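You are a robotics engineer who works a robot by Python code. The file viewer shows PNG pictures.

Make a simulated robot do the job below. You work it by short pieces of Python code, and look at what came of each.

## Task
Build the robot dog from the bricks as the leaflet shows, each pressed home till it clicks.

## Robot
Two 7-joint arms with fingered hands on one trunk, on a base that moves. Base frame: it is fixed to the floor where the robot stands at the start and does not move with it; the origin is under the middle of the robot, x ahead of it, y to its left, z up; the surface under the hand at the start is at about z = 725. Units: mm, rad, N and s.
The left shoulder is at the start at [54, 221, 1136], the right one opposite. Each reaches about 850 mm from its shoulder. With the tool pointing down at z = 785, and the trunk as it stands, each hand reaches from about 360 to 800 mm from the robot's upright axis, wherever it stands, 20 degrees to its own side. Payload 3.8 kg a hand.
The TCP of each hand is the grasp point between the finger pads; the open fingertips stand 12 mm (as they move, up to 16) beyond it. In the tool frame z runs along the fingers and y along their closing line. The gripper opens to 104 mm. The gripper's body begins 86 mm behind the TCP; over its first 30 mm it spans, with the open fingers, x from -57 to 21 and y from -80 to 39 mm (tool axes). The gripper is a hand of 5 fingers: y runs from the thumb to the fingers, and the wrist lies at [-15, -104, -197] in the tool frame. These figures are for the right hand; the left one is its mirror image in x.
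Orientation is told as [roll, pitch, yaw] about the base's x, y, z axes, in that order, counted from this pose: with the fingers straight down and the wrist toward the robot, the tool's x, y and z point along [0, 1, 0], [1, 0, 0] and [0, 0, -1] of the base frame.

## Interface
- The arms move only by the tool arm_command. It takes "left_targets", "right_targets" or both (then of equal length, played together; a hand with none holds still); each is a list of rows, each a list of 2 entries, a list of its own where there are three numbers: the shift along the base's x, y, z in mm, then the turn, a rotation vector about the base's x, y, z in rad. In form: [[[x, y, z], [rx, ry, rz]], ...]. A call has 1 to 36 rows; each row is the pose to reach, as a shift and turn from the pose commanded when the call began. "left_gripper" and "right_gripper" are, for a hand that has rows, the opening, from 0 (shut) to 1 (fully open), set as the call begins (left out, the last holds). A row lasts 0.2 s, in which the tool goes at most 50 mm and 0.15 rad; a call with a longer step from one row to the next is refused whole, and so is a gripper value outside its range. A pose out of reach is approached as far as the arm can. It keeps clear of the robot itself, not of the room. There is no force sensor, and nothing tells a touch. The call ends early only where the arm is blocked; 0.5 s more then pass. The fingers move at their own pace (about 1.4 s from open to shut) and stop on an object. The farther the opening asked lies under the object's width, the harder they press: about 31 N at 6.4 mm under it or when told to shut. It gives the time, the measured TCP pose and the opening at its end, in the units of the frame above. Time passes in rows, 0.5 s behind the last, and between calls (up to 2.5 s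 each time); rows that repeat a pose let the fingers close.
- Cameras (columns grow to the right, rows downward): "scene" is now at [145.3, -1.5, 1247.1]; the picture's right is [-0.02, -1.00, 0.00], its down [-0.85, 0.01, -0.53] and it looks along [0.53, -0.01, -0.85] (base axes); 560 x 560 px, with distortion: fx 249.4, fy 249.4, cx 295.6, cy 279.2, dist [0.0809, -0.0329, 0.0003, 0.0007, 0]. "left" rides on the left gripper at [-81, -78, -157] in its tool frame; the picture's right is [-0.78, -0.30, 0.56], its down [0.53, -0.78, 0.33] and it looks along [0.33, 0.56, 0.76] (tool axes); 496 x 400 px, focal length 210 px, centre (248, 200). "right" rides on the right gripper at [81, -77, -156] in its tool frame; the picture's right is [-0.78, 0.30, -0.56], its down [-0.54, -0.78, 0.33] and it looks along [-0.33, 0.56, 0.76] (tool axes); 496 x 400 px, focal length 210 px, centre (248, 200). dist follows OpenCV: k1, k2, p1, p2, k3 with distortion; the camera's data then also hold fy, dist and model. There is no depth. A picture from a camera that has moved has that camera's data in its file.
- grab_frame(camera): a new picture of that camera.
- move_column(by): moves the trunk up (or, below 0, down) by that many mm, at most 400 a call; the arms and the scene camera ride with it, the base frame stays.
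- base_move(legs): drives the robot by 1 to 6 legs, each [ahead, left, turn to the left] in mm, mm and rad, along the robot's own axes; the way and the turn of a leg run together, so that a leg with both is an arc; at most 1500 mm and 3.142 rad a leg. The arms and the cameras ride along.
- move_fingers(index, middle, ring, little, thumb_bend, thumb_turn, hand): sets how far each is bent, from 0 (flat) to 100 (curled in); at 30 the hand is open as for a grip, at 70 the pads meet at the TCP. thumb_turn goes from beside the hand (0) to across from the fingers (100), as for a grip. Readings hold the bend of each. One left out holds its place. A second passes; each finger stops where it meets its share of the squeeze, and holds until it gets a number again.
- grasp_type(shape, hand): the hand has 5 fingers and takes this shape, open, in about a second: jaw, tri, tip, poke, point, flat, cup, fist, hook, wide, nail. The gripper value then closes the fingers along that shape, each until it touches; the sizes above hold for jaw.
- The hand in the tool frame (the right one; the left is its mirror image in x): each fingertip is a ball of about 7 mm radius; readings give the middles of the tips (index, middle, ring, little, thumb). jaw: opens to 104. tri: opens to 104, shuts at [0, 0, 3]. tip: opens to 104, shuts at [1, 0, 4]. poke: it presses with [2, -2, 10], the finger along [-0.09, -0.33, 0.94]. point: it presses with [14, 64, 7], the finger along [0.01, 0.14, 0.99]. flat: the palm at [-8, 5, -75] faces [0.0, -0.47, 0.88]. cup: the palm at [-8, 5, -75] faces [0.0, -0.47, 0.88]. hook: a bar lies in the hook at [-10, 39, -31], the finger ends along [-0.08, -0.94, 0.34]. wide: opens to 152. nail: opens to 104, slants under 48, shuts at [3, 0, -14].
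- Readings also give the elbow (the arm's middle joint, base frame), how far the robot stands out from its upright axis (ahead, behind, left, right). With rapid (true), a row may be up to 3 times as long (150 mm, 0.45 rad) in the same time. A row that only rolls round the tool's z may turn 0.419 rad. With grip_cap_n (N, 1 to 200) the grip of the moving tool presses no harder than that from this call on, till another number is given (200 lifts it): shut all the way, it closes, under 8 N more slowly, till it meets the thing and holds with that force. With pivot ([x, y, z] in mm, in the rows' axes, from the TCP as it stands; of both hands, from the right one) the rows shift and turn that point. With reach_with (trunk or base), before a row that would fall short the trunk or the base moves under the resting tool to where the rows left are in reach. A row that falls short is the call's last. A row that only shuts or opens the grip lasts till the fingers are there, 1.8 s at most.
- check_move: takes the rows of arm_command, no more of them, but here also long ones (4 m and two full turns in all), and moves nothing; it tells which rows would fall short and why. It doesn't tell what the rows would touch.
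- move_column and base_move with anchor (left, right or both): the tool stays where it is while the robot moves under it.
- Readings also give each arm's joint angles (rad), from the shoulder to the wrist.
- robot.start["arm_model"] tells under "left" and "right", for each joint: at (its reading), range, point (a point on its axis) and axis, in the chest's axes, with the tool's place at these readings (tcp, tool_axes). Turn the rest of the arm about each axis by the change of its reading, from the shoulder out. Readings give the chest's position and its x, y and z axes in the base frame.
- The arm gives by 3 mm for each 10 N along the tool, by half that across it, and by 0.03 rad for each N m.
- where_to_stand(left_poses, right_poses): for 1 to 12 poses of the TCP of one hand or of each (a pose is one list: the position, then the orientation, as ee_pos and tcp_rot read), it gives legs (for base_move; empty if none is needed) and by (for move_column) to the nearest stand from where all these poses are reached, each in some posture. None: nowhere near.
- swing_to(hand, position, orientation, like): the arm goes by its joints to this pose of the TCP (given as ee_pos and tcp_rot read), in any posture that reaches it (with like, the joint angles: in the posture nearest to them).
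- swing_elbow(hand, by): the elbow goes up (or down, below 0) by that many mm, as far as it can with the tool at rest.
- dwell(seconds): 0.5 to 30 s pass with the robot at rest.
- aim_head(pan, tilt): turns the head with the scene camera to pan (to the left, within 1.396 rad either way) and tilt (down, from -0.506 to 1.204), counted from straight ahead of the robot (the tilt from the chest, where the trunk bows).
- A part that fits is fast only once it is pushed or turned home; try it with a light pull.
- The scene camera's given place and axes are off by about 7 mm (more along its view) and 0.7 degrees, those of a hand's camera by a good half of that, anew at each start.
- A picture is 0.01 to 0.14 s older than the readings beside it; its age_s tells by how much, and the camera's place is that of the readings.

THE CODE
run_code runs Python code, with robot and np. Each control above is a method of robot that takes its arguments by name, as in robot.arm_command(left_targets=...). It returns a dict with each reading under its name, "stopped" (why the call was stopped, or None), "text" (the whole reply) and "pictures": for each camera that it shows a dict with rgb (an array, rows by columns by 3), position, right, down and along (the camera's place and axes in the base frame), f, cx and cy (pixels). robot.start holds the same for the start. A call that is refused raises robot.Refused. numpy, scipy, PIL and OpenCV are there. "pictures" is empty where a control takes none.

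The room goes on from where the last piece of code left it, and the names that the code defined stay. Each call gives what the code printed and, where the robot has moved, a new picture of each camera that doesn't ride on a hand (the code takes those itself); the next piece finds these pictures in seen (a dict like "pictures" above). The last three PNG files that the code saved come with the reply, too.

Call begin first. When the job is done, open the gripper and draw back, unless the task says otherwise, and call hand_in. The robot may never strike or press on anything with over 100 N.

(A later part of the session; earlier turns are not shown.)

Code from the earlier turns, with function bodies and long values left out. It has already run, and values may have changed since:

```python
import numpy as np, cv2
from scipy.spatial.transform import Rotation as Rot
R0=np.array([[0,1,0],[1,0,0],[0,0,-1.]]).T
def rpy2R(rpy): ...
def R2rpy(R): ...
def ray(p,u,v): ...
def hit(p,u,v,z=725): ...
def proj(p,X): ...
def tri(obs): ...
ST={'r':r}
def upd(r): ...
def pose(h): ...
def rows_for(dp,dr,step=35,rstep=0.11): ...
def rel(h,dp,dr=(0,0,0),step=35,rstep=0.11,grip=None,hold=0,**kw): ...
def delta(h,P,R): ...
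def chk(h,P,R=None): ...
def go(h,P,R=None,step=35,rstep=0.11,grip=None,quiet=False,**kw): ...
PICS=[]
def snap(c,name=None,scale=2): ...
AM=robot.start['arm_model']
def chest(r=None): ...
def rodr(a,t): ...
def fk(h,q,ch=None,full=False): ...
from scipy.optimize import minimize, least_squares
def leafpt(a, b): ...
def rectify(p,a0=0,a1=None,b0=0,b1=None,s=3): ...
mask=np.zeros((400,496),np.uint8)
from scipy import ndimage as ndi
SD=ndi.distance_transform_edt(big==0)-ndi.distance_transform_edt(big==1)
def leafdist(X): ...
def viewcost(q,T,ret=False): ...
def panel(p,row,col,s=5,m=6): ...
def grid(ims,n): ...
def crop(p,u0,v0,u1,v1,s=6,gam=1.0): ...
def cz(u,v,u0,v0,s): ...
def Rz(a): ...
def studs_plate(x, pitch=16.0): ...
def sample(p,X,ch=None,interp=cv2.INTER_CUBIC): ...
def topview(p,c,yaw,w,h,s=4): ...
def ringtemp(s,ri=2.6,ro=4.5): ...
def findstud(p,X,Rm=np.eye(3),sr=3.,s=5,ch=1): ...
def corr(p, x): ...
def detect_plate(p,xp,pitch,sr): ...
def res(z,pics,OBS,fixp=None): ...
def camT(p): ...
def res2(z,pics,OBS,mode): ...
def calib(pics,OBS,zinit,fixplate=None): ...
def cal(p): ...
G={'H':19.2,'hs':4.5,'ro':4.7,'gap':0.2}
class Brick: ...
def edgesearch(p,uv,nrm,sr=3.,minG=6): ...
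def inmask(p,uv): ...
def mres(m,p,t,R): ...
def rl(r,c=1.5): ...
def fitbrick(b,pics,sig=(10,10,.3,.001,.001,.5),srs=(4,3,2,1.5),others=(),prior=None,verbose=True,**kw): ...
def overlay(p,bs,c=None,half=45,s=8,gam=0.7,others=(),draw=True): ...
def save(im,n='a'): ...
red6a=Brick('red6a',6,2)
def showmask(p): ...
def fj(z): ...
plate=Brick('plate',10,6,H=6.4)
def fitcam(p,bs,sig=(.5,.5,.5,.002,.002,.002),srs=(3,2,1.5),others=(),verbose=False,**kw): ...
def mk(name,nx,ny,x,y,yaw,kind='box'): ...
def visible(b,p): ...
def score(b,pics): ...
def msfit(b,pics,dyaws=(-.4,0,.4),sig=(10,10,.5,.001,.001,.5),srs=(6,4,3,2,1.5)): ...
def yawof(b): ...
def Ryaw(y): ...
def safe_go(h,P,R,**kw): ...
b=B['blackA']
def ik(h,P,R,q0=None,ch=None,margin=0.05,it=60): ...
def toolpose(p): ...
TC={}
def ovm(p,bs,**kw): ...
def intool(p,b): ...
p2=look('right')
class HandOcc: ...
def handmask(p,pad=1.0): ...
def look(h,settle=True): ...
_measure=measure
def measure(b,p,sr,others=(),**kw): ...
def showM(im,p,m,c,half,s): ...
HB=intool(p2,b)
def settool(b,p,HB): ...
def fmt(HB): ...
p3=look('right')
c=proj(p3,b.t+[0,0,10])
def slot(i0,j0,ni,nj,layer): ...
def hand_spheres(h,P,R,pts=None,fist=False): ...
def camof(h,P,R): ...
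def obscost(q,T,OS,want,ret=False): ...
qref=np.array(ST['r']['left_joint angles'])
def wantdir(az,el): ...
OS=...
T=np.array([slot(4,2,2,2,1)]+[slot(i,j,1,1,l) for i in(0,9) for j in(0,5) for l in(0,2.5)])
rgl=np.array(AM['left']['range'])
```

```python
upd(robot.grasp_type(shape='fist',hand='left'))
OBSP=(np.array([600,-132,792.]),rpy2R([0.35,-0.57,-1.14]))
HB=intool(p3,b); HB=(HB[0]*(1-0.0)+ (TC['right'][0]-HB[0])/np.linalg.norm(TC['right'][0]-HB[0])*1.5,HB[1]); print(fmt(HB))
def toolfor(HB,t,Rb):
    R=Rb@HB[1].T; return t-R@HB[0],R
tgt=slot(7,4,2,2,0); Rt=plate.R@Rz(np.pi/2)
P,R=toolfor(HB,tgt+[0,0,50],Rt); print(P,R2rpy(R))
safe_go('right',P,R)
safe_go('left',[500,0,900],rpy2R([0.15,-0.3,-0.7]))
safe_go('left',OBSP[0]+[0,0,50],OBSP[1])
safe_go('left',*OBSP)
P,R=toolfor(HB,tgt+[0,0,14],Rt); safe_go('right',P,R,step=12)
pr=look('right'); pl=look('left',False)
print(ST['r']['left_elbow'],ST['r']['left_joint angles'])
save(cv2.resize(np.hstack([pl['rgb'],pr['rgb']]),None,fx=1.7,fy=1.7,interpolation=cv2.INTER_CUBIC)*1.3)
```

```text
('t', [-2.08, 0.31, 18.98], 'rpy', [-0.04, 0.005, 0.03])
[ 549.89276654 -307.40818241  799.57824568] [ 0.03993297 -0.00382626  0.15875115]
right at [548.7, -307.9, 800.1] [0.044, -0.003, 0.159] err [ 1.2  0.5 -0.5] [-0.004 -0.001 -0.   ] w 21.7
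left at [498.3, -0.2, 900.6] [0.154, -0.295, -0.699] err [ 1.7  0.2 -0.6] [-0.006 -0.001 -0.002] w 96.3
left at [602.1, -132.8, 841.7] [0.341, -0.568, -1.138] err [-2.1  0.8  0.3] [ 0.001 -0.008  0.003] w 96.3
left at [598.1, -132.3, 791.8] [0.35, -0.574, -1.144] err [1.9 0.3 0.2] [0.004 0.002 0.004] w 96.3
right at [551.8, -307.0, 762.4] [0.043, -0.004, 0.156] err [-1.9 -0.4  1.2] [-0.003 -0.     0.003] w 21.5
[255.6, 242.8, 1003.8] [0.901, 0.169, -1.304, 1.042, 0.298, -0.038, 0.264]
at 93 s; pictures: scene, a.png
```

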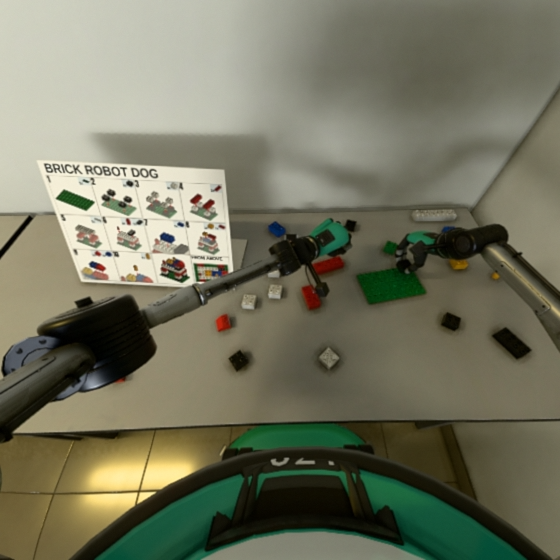

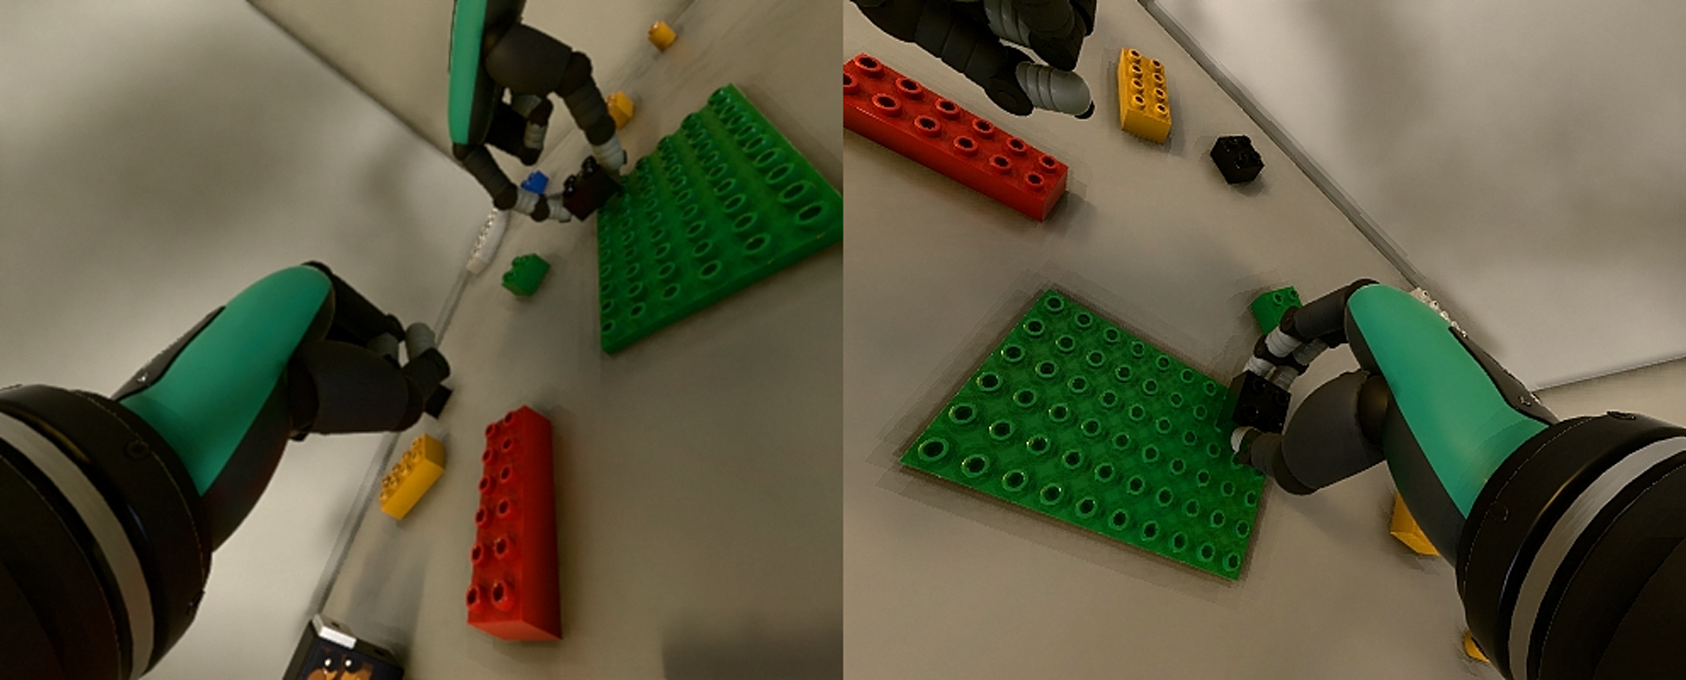

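```python
BUILT=[plate]
def relpose(b,tgt,Rt):
    d=plate.R.T@(b.t-tgt); r=plate.R.T@Rot.from_matrix(b.R@Rt.T).as_rotvec(); return d,r
def upright(p,bs,c3,w=70,h=60,s=9,gam=.6,draw=True,others=()):
    # virtual upright view around 3D point c3, s px per mm
    a=c3-p['position'];a/=np.linalg.norm(a); r=np.cross(a,[0,0,1.]);r/=np.linalg.norm(r); d=np.cross(a,r)
    A,Bm=np.meshgrid((np.arange(int(w*s))+.5)/s-w/2,(np.arange(int(h*s))+.5)/s-h/2)
    im=sample(p,c3+A[...,None]*r+Bm[...,None]*d); im=(255*np.clip(im/255,0,1)**gam).astype(np.uint8)
    D=np.linalg.norm(c3-p['position']); v={'position':p['position'],'right':r,'down':d,'along':a,'f':D*s,'cx':w*s/2-.5,'cy':h*s/2-.5}
    for b in (bs if draw else []):
        L,T,E=b.edgepts(p['position'],ds=1.5,mg=0); th=np.arange(12)*np.pi/6
        L=np.vstack([L]+[st+np.c_[np.cos(th)*G['ro'],np.sin(th)*G['ro'],0*th] for st in b.studs()])
        X=b.W(L); ok=np.ones(len(X),bool)
        for o in list(bs)+list(others): ok&=~o.occl(X,p['position'])
        for u,vv in proj(v,X[ok]): cv2.circle(im,(int(u*4),int(vv*4)),4,(0,255,255) if b is bs[0] else (255,255,0),-1,cv2.LINE_AA,2)
    return im
settool(b,pr,HB)
pl['hand']=pr['hand']; pl['mask']=mask
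qr=fitcam(pr,[plate],sig=(1,1,1,.003,.003,.003),others=[b],verbose=True)
ql=fitcam(pl,[plate,red6a],sig=(1,1,1,.003,.003,.003),others=[b],verbose=True)
settool(b,qr,HB); print(relpose(b,tgt,Rt))
fitbrick(b,[qr],sig=(3,3,3,.05,.05,.1)); print(relpose(b,tgt,Rt),fmt(intool(qr,b)))
fitbrick(b,[qr,ql],sig=(3,3,3,.05,.05,.1)); print(relpose(b,tgt,Rt),fmt(intool(qr,b)))
save(grid([upright(q,[b,plate],b.t+[0,0,5],draw=d) for q in (ql,qr) for d in (False,True)],2))
save(upright(ql,[b,plate],plate.t+[0,0,5],w=160,h=110,s=8),'b')
```

```text
cam corr [ 0.01 -0.9  -0.45] [-0.0008 -0.0048  0.002 ] (386, np.float64(0.19221180887378475))
cam corr [-0.82  1.55 -1.65] [ 0.0002 -0.0006 -0.0018] (506, np.float64(0.30059754576229514))
(array([ 0.71605943,  0.77197619, 13.82630682]), array([-0.0013873 ,  0.00633829, -0.00156905]))
blackA [ 551.76 -309.19  742.82] [0.007 0.013 0.206] sd [0.72 0.39 1.01] [0.012 0.017 0.012] n,med 66 0.1
(array([ 0.76990482,  1.16129052, 12.29289115]), array([-0.01335508,  0.00683494,  0.01741553])) ('t', [-2.19, 0.69, 20.51], 'rpy', [-0.039, 0.018, 0.048])
blackA [ 550.2  -308.35  745.26] [0.019 0.022 0.205] sd [0.31 0.22 0.3 ] [0.011 0.014 0.011] n,med 126 0.21
(array([-0.3480195 , -0.21550996, 14.72775756]), array([-0.02248378,  0.01889363,  0.01633601])) ('t', [-1.0, -0.71, 18.13], 'rpy', [-0.027, 0.027, 0.047])
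at 93 s; pictures: a.png, b.png
```

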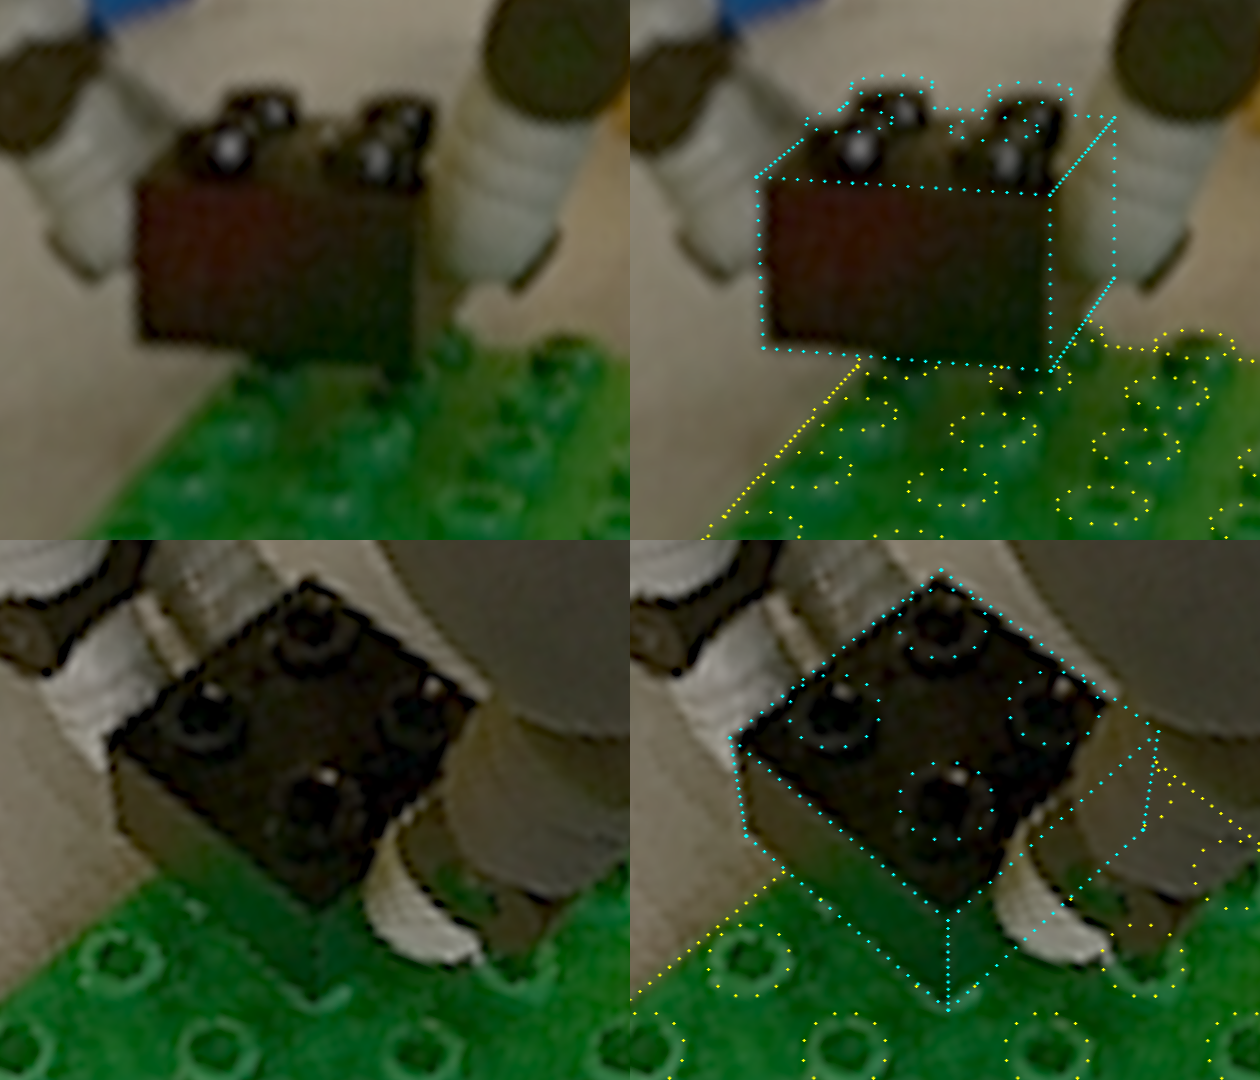

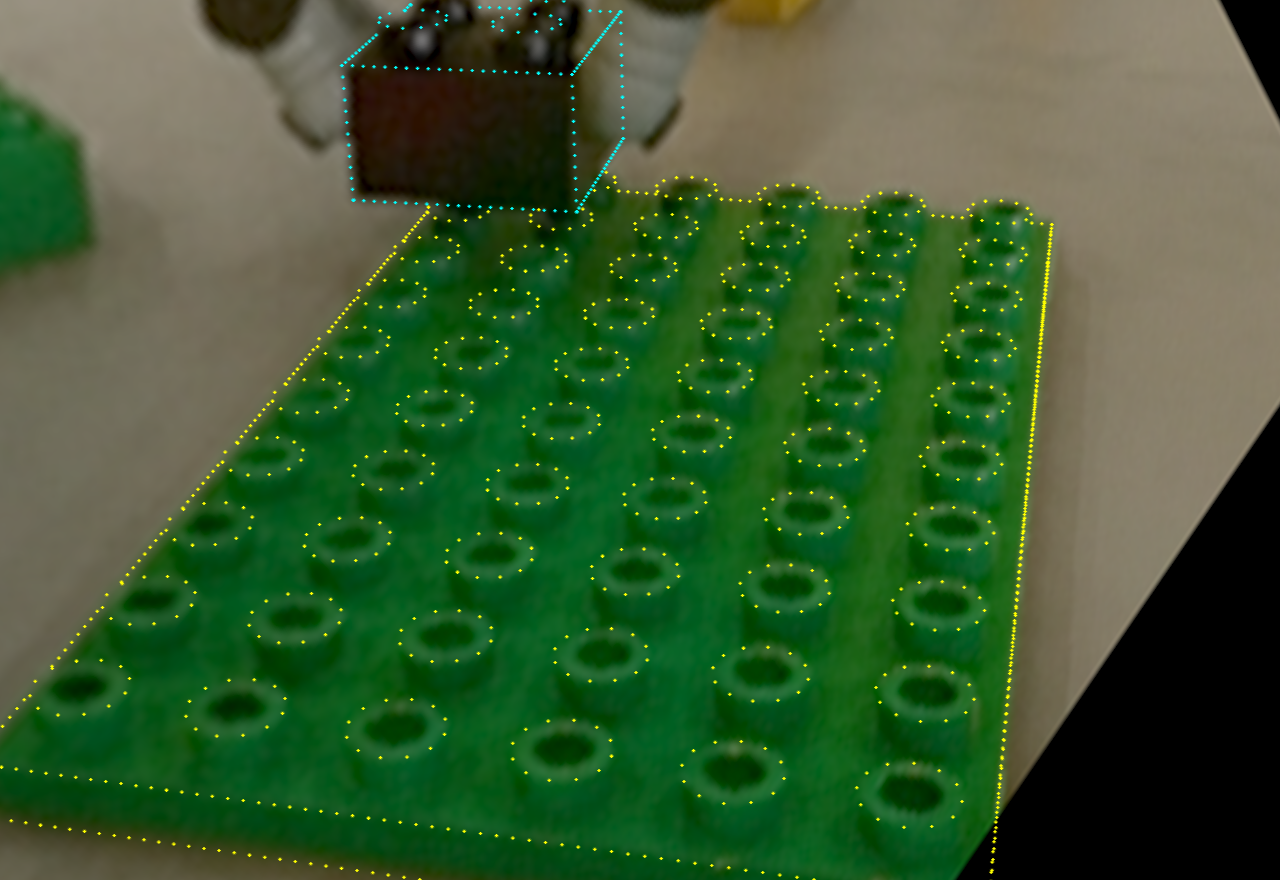

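```python
HB=intool(qr,b)
def assess(b,tgt,Rt,h='right',obs=True,show=True,sig=(1,1,1,.03,.03,.03),refs=None,name='a'):
    global HB,qr,ql
    o='left' if h=='right' else 'right'
    pr=look(h); settool(b,pr,HB)
    refs=refs or BUILT
    qr=fitcam(pr,refs,sig=(1,1,1,.003,.003,.003),others=BUILT+[b]); ps=[qr]; settool(b,qr,HB)
    if obs:
        pl=look(o,False); pl['hand']=HandOcc(qr)
        if o=='left': pl['mask']=mask
        ql=fitcam(pl,refs,sig=(1,1,1,.003,.003,.003),others=BUILT+[b]); ps.append(ql)
    fitbrick(b,ps,sig=sig,srs=(3,2,1.5),others=BUILT,verbose=False)
    d,r=relpose(b,tgt,Rt); hb=intool(qr,b)
    print('off',d.round(2),'rot',r.round(3),'| inhand',fmt(hb),'| q',b.q[0],round(b.q[1],2),'| tcp',ST['r'][h+'_ee_pos'],toolpose(qr)[0].round(1),'w',ST['r'][h+'_width'])
    if show:
        w=max(70,max(b.nx,b.ny)*16+30)
        save(grid([upright(q,[b]+BUILT,b.t+[0,0,5],w=w,h=w*6/7,s=630/w,draw=d_) for q in ps for d_ in (False,True)],2),name)
    return d,r,hb
def nudge(h,b,d,r=(0,0,0),**kw):
    # move the held brick by d (plate axes), turning about its own base by r (plate axes)
    P,R=pose(h); rv=plate.R@np.array(r,float); c=R@HB[0]
    dp=plate.R@np.array(d,float)+c-Rot.from_rotvec(rv).apply(c)
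    return rel(h,dp,rv,**{'step':4,**kw})
nudge('right',b,[0.35,0.2,-8],[0.015,-0.012,-0.012])
d,r,hb=assess(b,tgt,Rt)
```

```text
off [-0.75 -0.35  6.05] rot [ 0.016  0.009 -0.051] | inhand ('t', [-0.35, -0.75, 18.52], 'rpy', [-0.028, -0.002, -0.004]) | q 109 0.19 | tcp [549.7, -307.9, 754.2] [ 550.5 -308.2  755.1] w 21.3
at 95 s; pictures: scene, a.png
```

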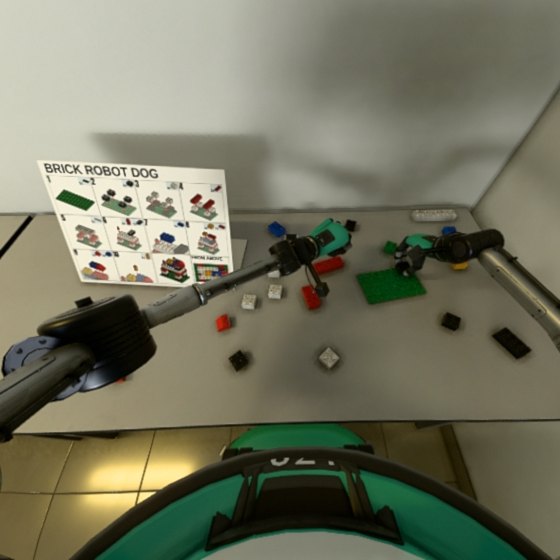

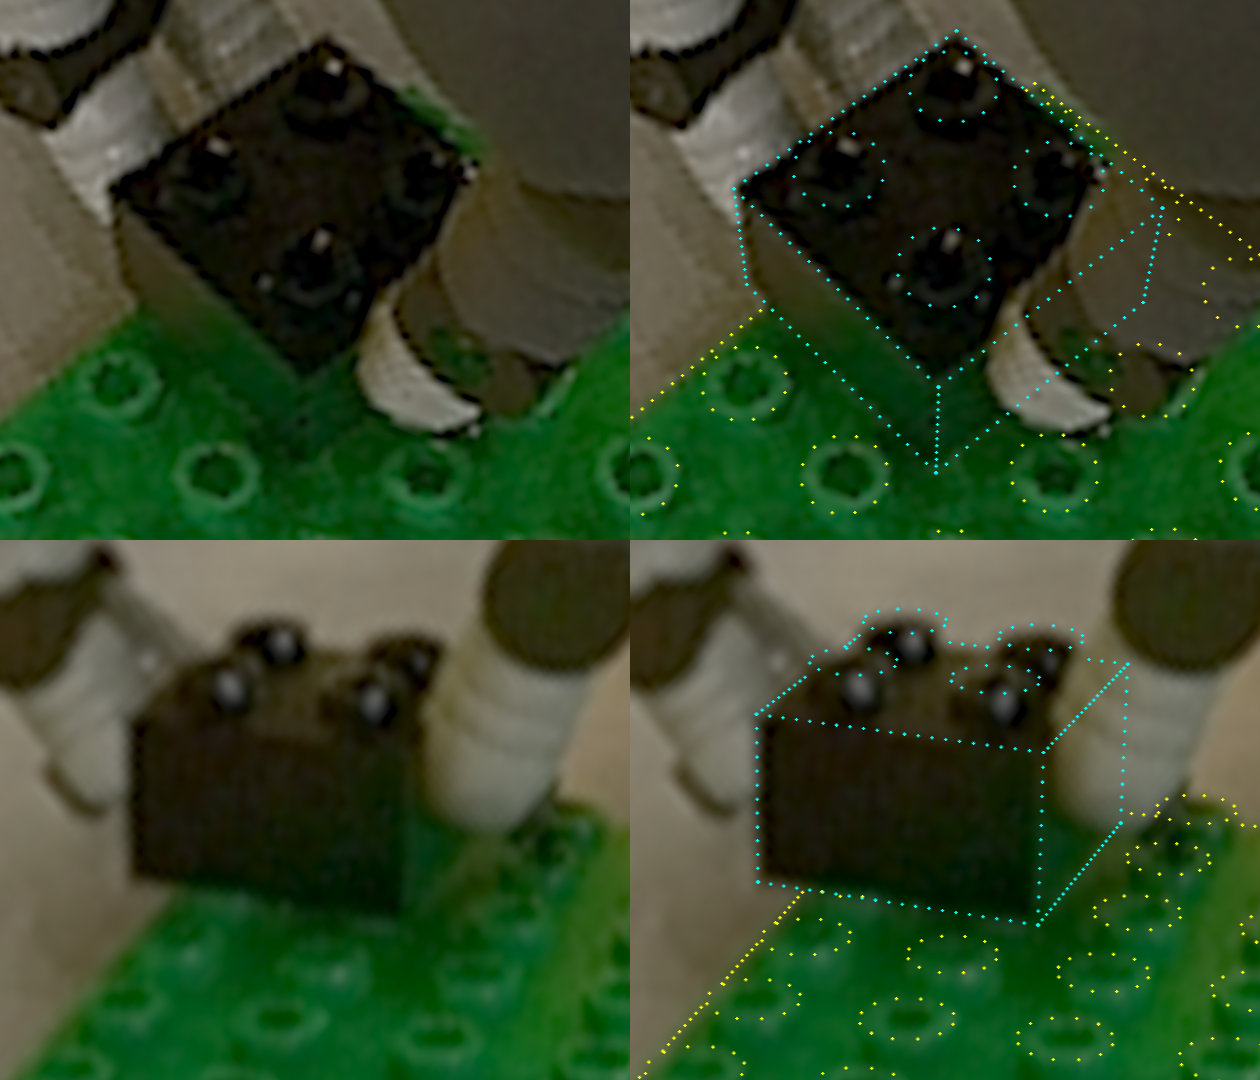

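```python
for p in PICS[-7:]:
    if p['cam']=='right': print(p['id'],p['st']['clock'],p['st']['right_fingertips'],p['st']['right_bend'],p['st']['right_tcp_rot'])
upd(robot.dwell(seconds=3)); p=snap('right'); print(p['st']['clock'],p['st']['right_fingertips'],p['st']['right_bend'])
ps=[p for p in PICS[-8:] if p['cam']=='right'][-4:]
save(grid([crop(p,205,195,295,285,7,0.6) for p in ps],2))
```

```text
34 78.2 [[9.0, 35.4, 3.5], [-8.9, 35.9, 4.0], [-25.3, -7.6, -54.4], [-35.3, -7.5, -61.7], [0.5, -36.2, 2.5]] [48.0, 48.0, 95.0, 96.0, 50.0, 100.0] [-0.005, -0.001, -0.276]
35 81.3 [[7.9, 18.3, 4.0], [-7.8, 19.3, 3.4], [-24.6, -4.4, -65.4], [-36.5, -5.3, -70.7], [0.4, -21.3, 2.5]] [61.0, 61.0, 100.0, 100.0, 58.0, 100.0] [-0.003, -0.001, -0.274]
36 83.2 [[8.0, 19.4, 3.5], [-7.8, 19.3, 3.4], [-24.6, -4.4, -65.4], [-36.5, -5.3, -70.7], [0.4, -21.3, 2.5]] [61.0, 61.0, 100.0, 100.0, 59.0, 100.0] [-0.005, -0.001, -0.276]
37 93.2 [[9.2, 18.1, 4.0], [-7.8, 19.3, 3.4], [-24.9, -5.5, -66.6], [-36.5, -5.3, -70.7], [1.0, -20.9, 2.9]] [61.0, 61.0, 100.0, 100.0, 58.0, 100.0] [0.043, -0.004, 0.156]
39 94.7 [[9.2, 18.1, 4.0], [-9.4, 17.5, 3.3], [-24.9, -5.5, -66.6], [-36.5, -5.3, -70.7], [2.2, -21.3, 3.1]] [61.0, 62.0, 100.0, 100.0, 58.0, 100.0] [0.035, -0.017, 0.142]
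97.7 [[9.2, 18.1, 4.0], [-8.5, 18.5, 3.2], [-24.9, -5.5, -66.6], [-36.5, -5.3, -70.7], [1.2, -22.3, 3.0]] [61.0, 62.0, 100.0, 100.0, 58.0, 100.0]
at 98 s; pictures: scene, a.png
```

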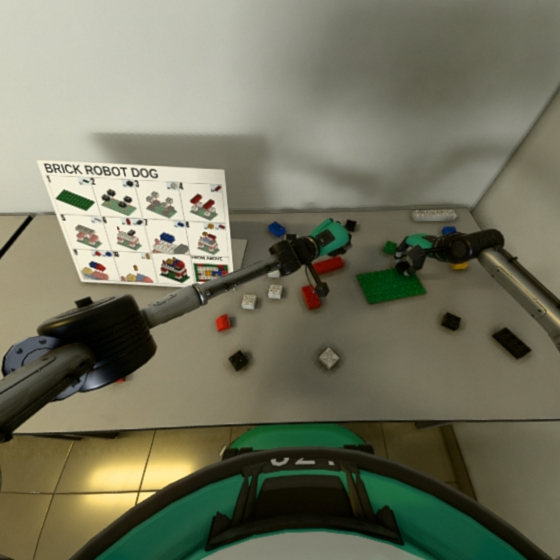

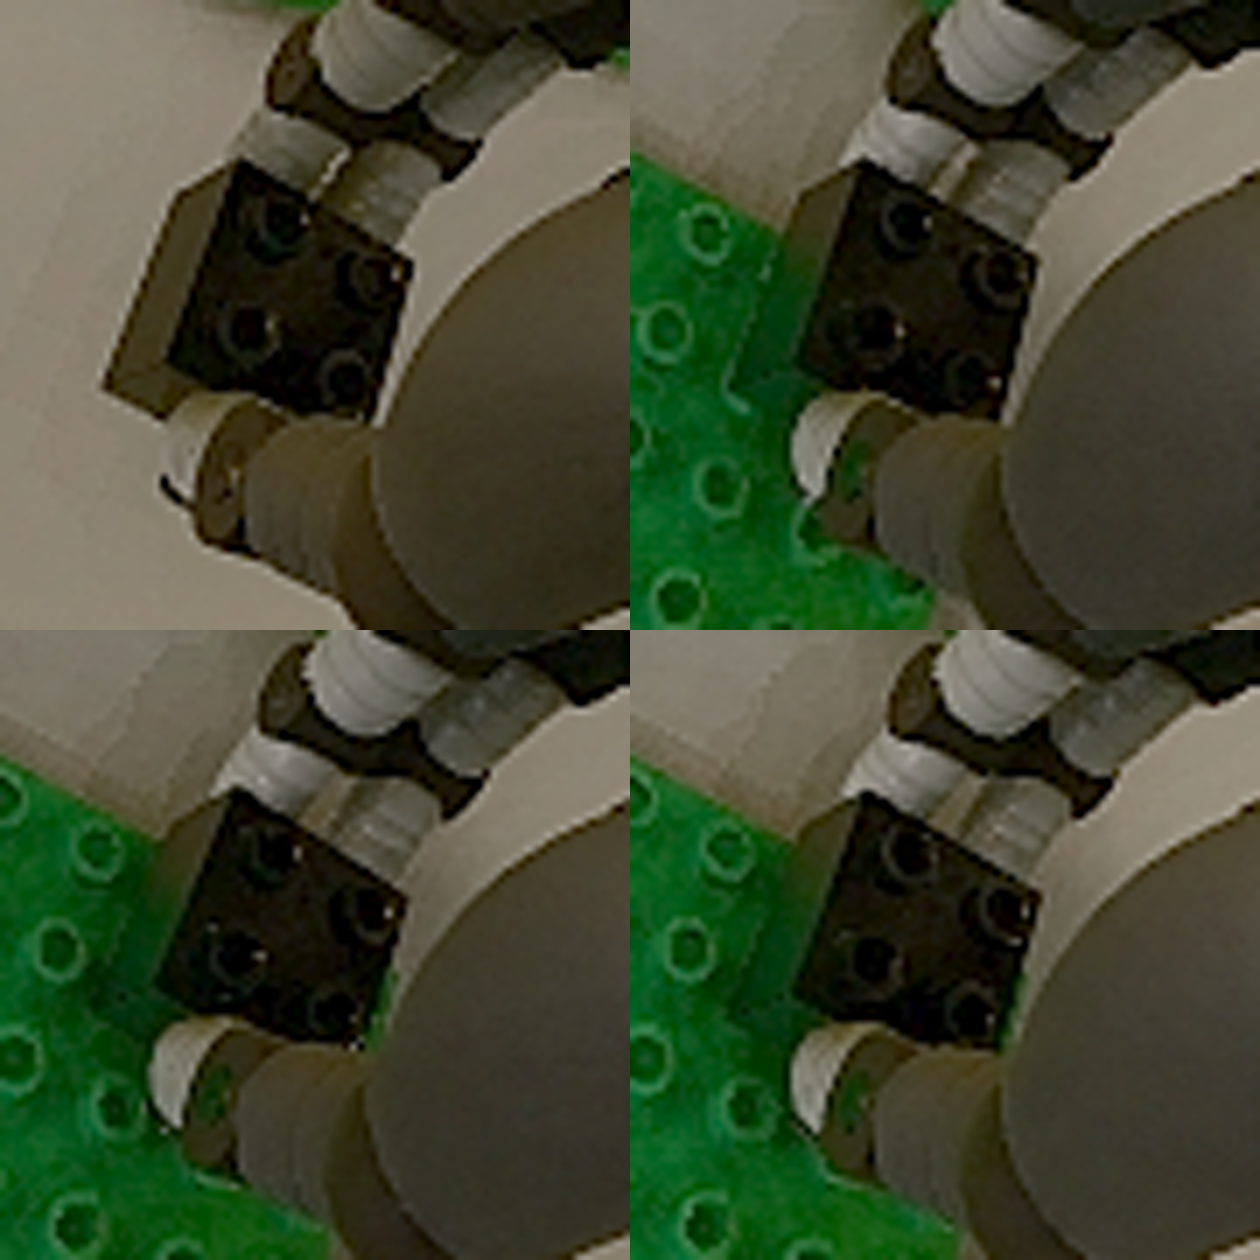

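```python
for k in range(4):
    d,r,hb=assess(b,tgt,Rt,show=(k==3)); HB=hb; print(ST['r']['right_fingertips'])
    upd(robot.dwell(seconds=1))
```

```text
off [ 0.16 -0.58  6.24] rot [-0.005  0.008 -0.018] | inhand ('t', [-1.21, -0.95, 18.25], 'rpy', [-0.028, 0.021, 0.028]) | q 120 0.17 | tcp [549.7, -308.0, 754.2] [ 550.5 -308.3  755.1] w 21.5
[[9.2, 18.1, 4.0], [-8.5, 18.5, 3.2], [-24.9, -5.5, -66.6], [-36.5, -5.3, -70.7], [1.2, -22.3, 3.0]]
off [ 0.21 -0.58  6.18] rot [-0.004  0.005 -0.031] | inhand ('t', [-1.24, -0.9, 18.39], 'rpy', [-0.032, 0.019, 0.016]) | q 110 0.2 | tcp [549.7, -308.0, 754.2] [ 550.5 -308.3  755.2] w 21.5
[[9.2, 18.1, 4.0], [-8.5, 18.5, 3.2], [-24.9, -5.5, -66.6], [-36.5, -5.3, -70.7], [1.2, -22.3, 3.0]]
off [ 0.21 -0.59  6.21] rot [-0.001  0.004 -0.031] | inhand ('t', [-1.25, -0.89, 18.37], 'rpy', [-0.033, 0.016, 0.016]) | q 117 0.2 | tcp [549.7, -308.0, 754.2] [ 550.5 -308.3  755.2] w 21.5
[[9.2, 18.1, 4.0], [-8.5, 18.5, 3.2], [-24.9, -5.5, -66.6], [-36.5, -5.3, -70.7], [1.2, -22.3, 3.0]]
off [ 0.   -0.49  6.23] rot [-0.005  0.007 -0.026] | inhand ('t', [-1.04, -0.84, 18.33], 'rpy', [-0.03, 0.021, 0.021]) | q 108 0.18 | tcp [549.7, -308.0, 754.2] [ 550.5 -308.3  755.1] w 21.7
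[[9.2, 18.1, 4.0], [-7.5, 18.9, 3.0], [-24.9, -5.5, -66.6], [-36.5, -5.3, -70.7], [1.2, -22.3, 3.0]]
at 104 s; pictures: scene, a.png
```

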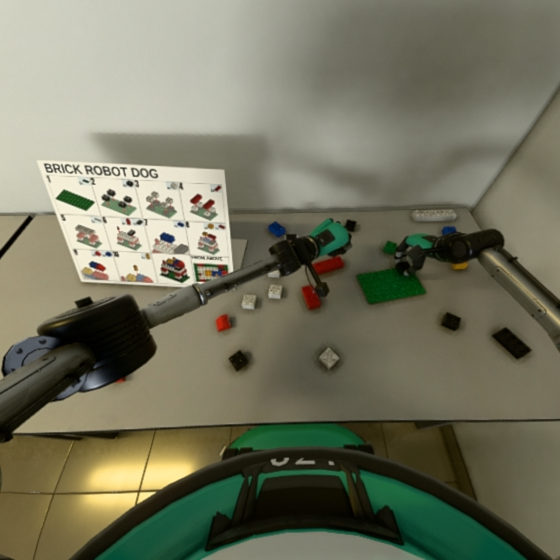

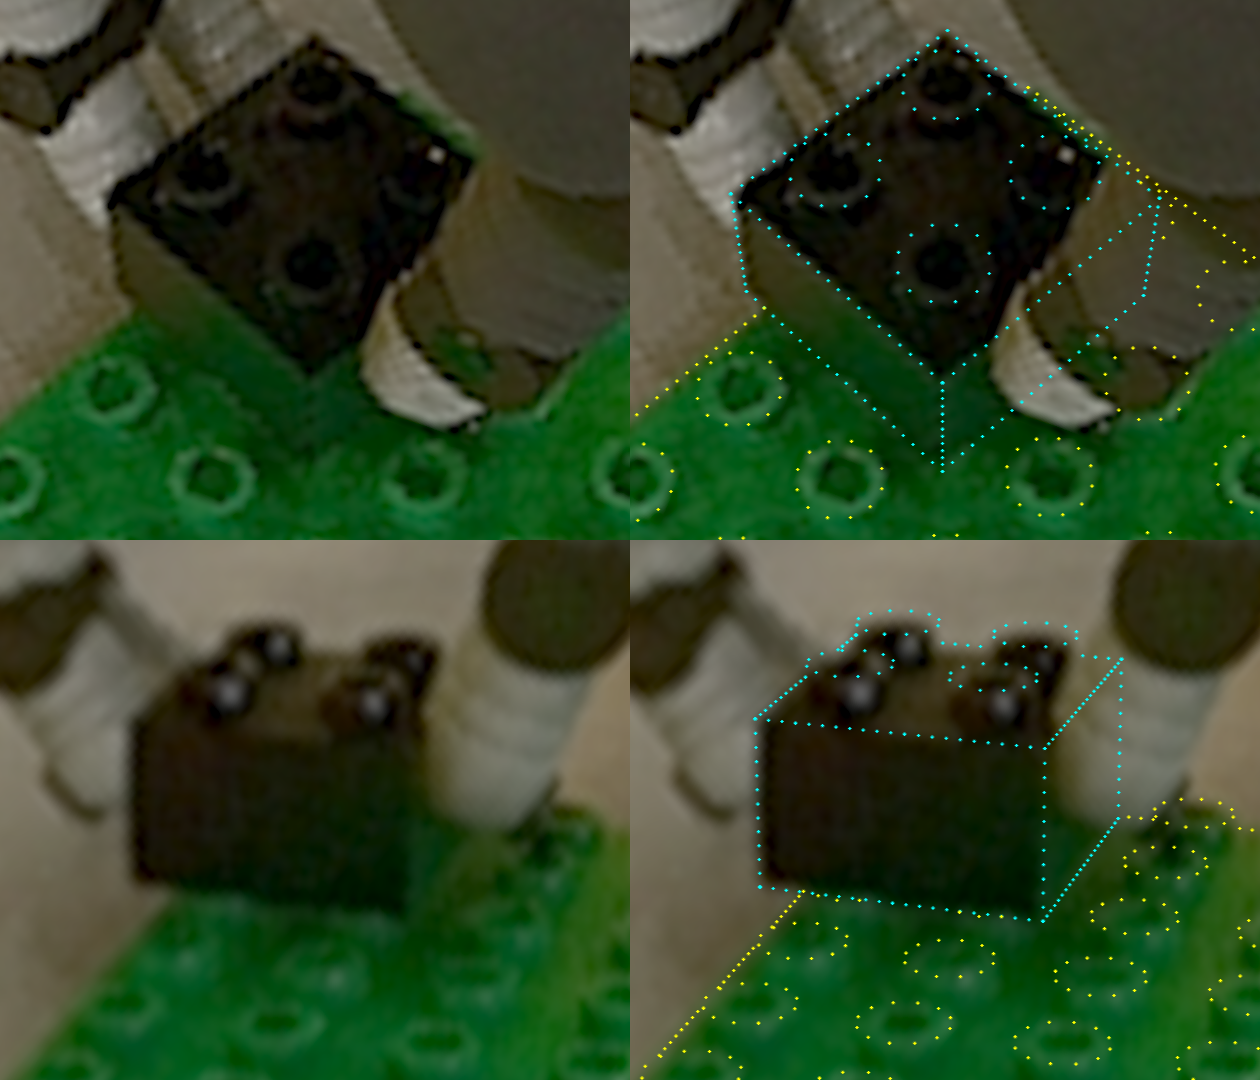

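```python
nudge('right',b,[-0.15,0.55,0],[0.003,-0.005,0.022])
d,r,hb=assess(b,tgt,Rt,show=False); HB=hb
for k in range(3):
    nudge('right',b,[0,0,-2.5],step=1.3)
    d,r,hb=assess(b,tgt,Rt,show=(k==2)); HB=hb
```

```text
off [-0.7   0.18  6.06] rot [ 0.001  0.001 -0.002] | inhand ('t', [-0.97, -0.78, 18.47], 'rpy', [-0.026, 0.02, 0.021]) | q 115 0.21 | tcp [550.9, -306.5, 753.9] [ 550.8 -307.4  755.1] w 21.7
off [-0.55  0.37  4.54] rot [0.002 0.007 0.002] | inhand ('t', [-0.96, -0.73, 18.58], 'rpy', [-0.021, 0.019, 0.024]) | q 108 0.15 | tcp [550.5, -306.7, 752.2] [ 551.  -307.5  753.7] w 21.7
off [-0.36  0.02  4.19] rot [ 0.    -0.008 -0.005] | inhand ('t', [-1.28, -0.63, 18.61], 'rpy', [-0.035, 0.023, 0.017]) | q 108 0.14 | tcp [550.1, -306.6, 751.8] [ 550.5 -307.5  753.4] w 21.7
off [ 0.77 -0.06  2.68] rot [-0.001 -0.008 -0.003] | inhand ('t', [-1.43, -0.64, 18.58], 'rpy', [-0.034, 0.026, 0.021]) | q 104 0.15 | tcp [551.0, -306.9, 751.2] [ 550.6 -308.4  751.8] w 21.3
at 108 s; pictures: scene, a.png
```

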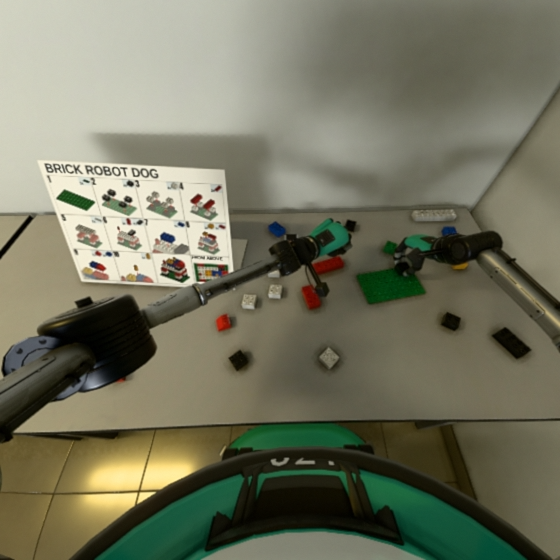

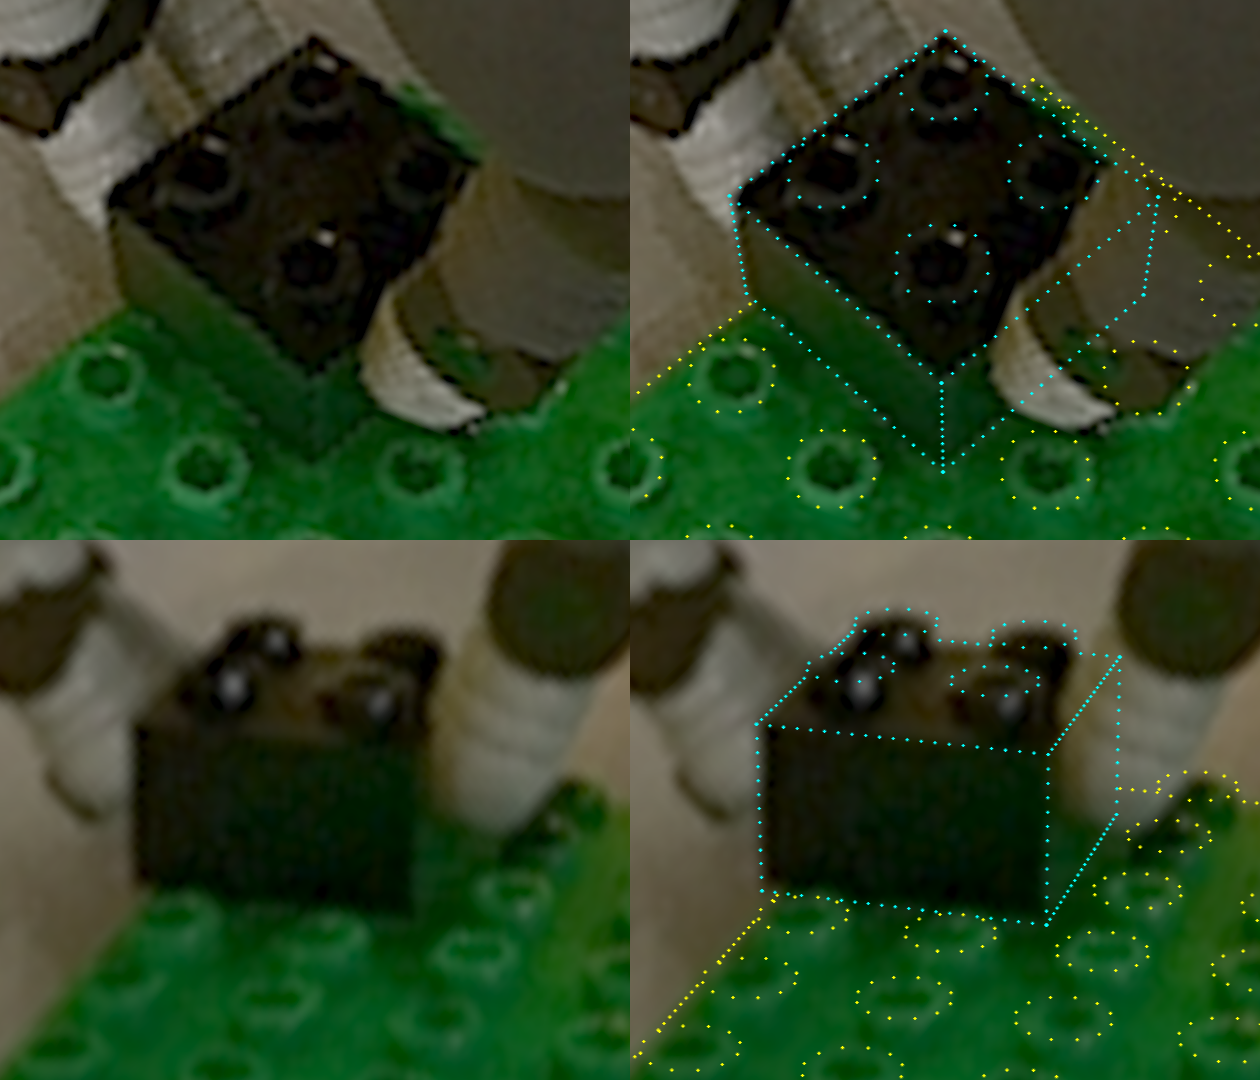

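```python
for k in range(3):
    nudge('right',b,[0,0,-2.5],step=1.3)
    d,r,hb=assess(b,tgt,Rt,show=(k==2)); HB=hb; print(ST['r']['right_fingertips'])
```

```text
off [ 0.63 -0.2   1.1 ] rot [ 0.004 -0.018 -0.005] | inhand ('t', [-1.48, -0.6, 18.4], 'rpy', [-0.041, 0.023, 0.019]) | q 102 0.17 | tcp [551.0, -306.7, 749.2] [ 550.3 -308.3  750.1] w 21.3
[[9.2, 18.1, 4.0], [-7.5, 18.9, 3.0], [-24.9, -5.5, -66.6], [-36.5, -5.3, -70.7], [1.2, -22.3, 3.0]]
off [ 0.5  -0.21  0.15] rot [ 0.006 -0.001 -0.006] | inhand ('t', [-1.57, -0.61, 18.22], 'rpy', [-0.027, 0.021, 0.017]) | q 110 0.24 | tcp [551.2, -307.3, 748.2] [ 550.3 -308.1  748.9] w 21.7
[[8.1, 18.4, 4.6], [-8.9, 18.8, 2.5], [-24.9, -5.5, -66.6], [-36.5, -5.3, -70.7], [1.2, -22.3, 3.0]]
off [ 0.14 -0.1   0.29] rot [ 0.006 -0.007 -0.002] | inhand ('t', [-1.26, -1.21, 17.47], 'rpy', [-0.033, 0.019, 0.019]) | q 102 0.31 | tcp [551.6, -307.3, 748.0] [ 551.  -307.9  748.3] w 21.6
[[8.1, 18.4, 4.6], [-8.9, 18.8, 2.5], [-24.9, -5.5, -66.6], [-36.5, -5.3, -70.7], [1.2, -22.3, 3.0]]
at 112 s; pictures: scene, a.png
```

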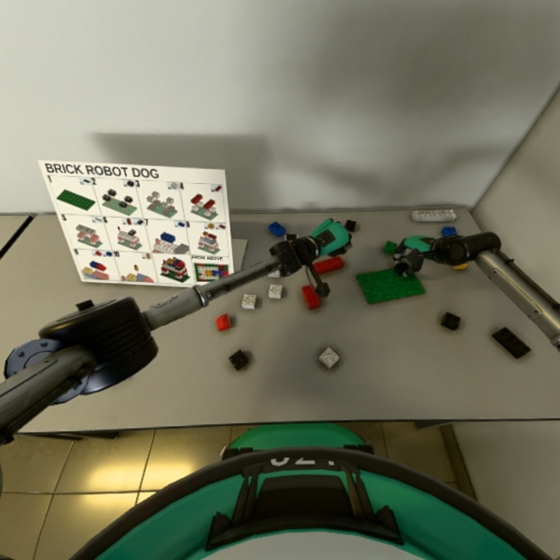

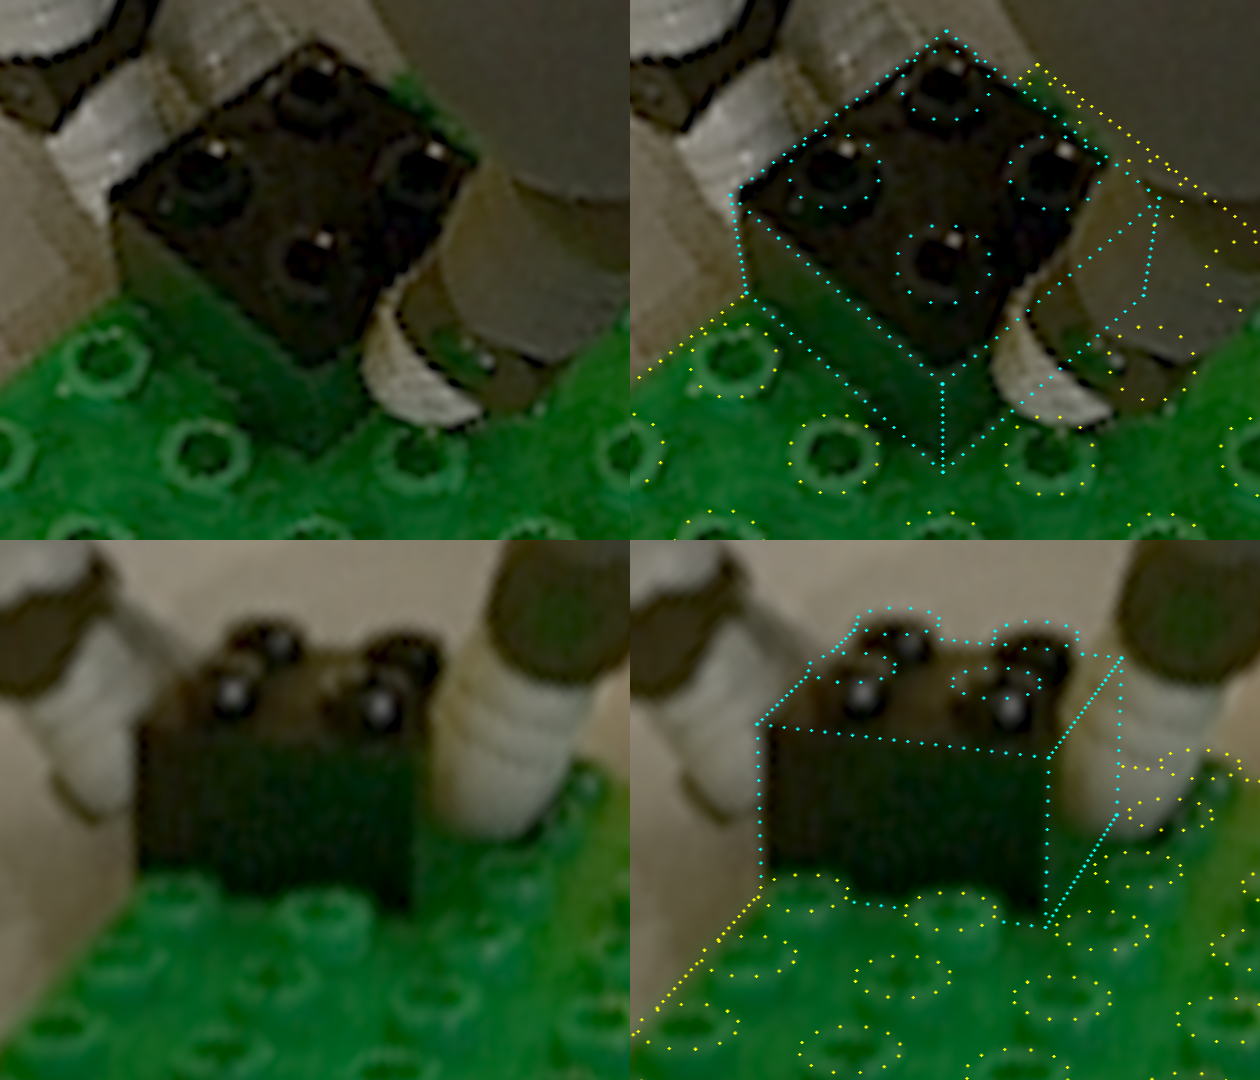

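```python
nudge('right',b,[0,0,-3],step=1.5)
d,r,hb=assess(b,tgt,Rt,show=False); HB=hb
nudge('right',b,[0,0,10],step=3)
d,r,hb=assess(b,tgt,Rt,show=False); HB=hb
qa=ql
nudge('right',b,[0,0,2.5],step=1.3)
d,r,hb=assess(b,tgt,Rt,show=True); HB=hb
print(qa['dx'].round(3),ql['dx'].round(3))
save(np.hstack([crop(qa,330,30,496,220,4,.6),crop(ql,330,30,496,220,4,.6)]),'b')
```

```text
off [ 0.13 -0.18  0.25] rot [ 0.001 -0.005 -0.01 ] | inhand ('t', [-1.28, -1.42, 17.37], 'rpy', [-0.032, 0.024, 0.012]) | q 101 0.26 | tcp [551.8, -307.2, 747.8] [ 551.2 -307.8  748.2] w 21.6
off [ 0.16 -0.38  0.29] rot [-0.016  0.001 -0.005] | inhand ('t', [-1.34, -1.25, 17.82], 'rpy', [-0.025, 0.04, 0.014]) | q 95 0.25 | tcp [551.4, -307.2, 748.3] [ 550.8 -307.9  748.7] w 21.5
off [ 0.55 -0.48  0.36] rot [-0.016 -0.001 -0.002] | inhand ('t', [-1.62, -0.93, 18.58], 'rpy', [-0.027, 0.037, 0.013]) | q 98 0.14 | tcp [550.1, -307.4, 748.8] [ 550.5 -308.1  749.5] w 21.5
[-0.779 -0.829 -2.469 -0.001  0.002 -0.002] [ 0.095 -2.018 -2.476 -0.007 -0.001 -0.003]
at 116 s; pictures: scene, a.png, b.png
```

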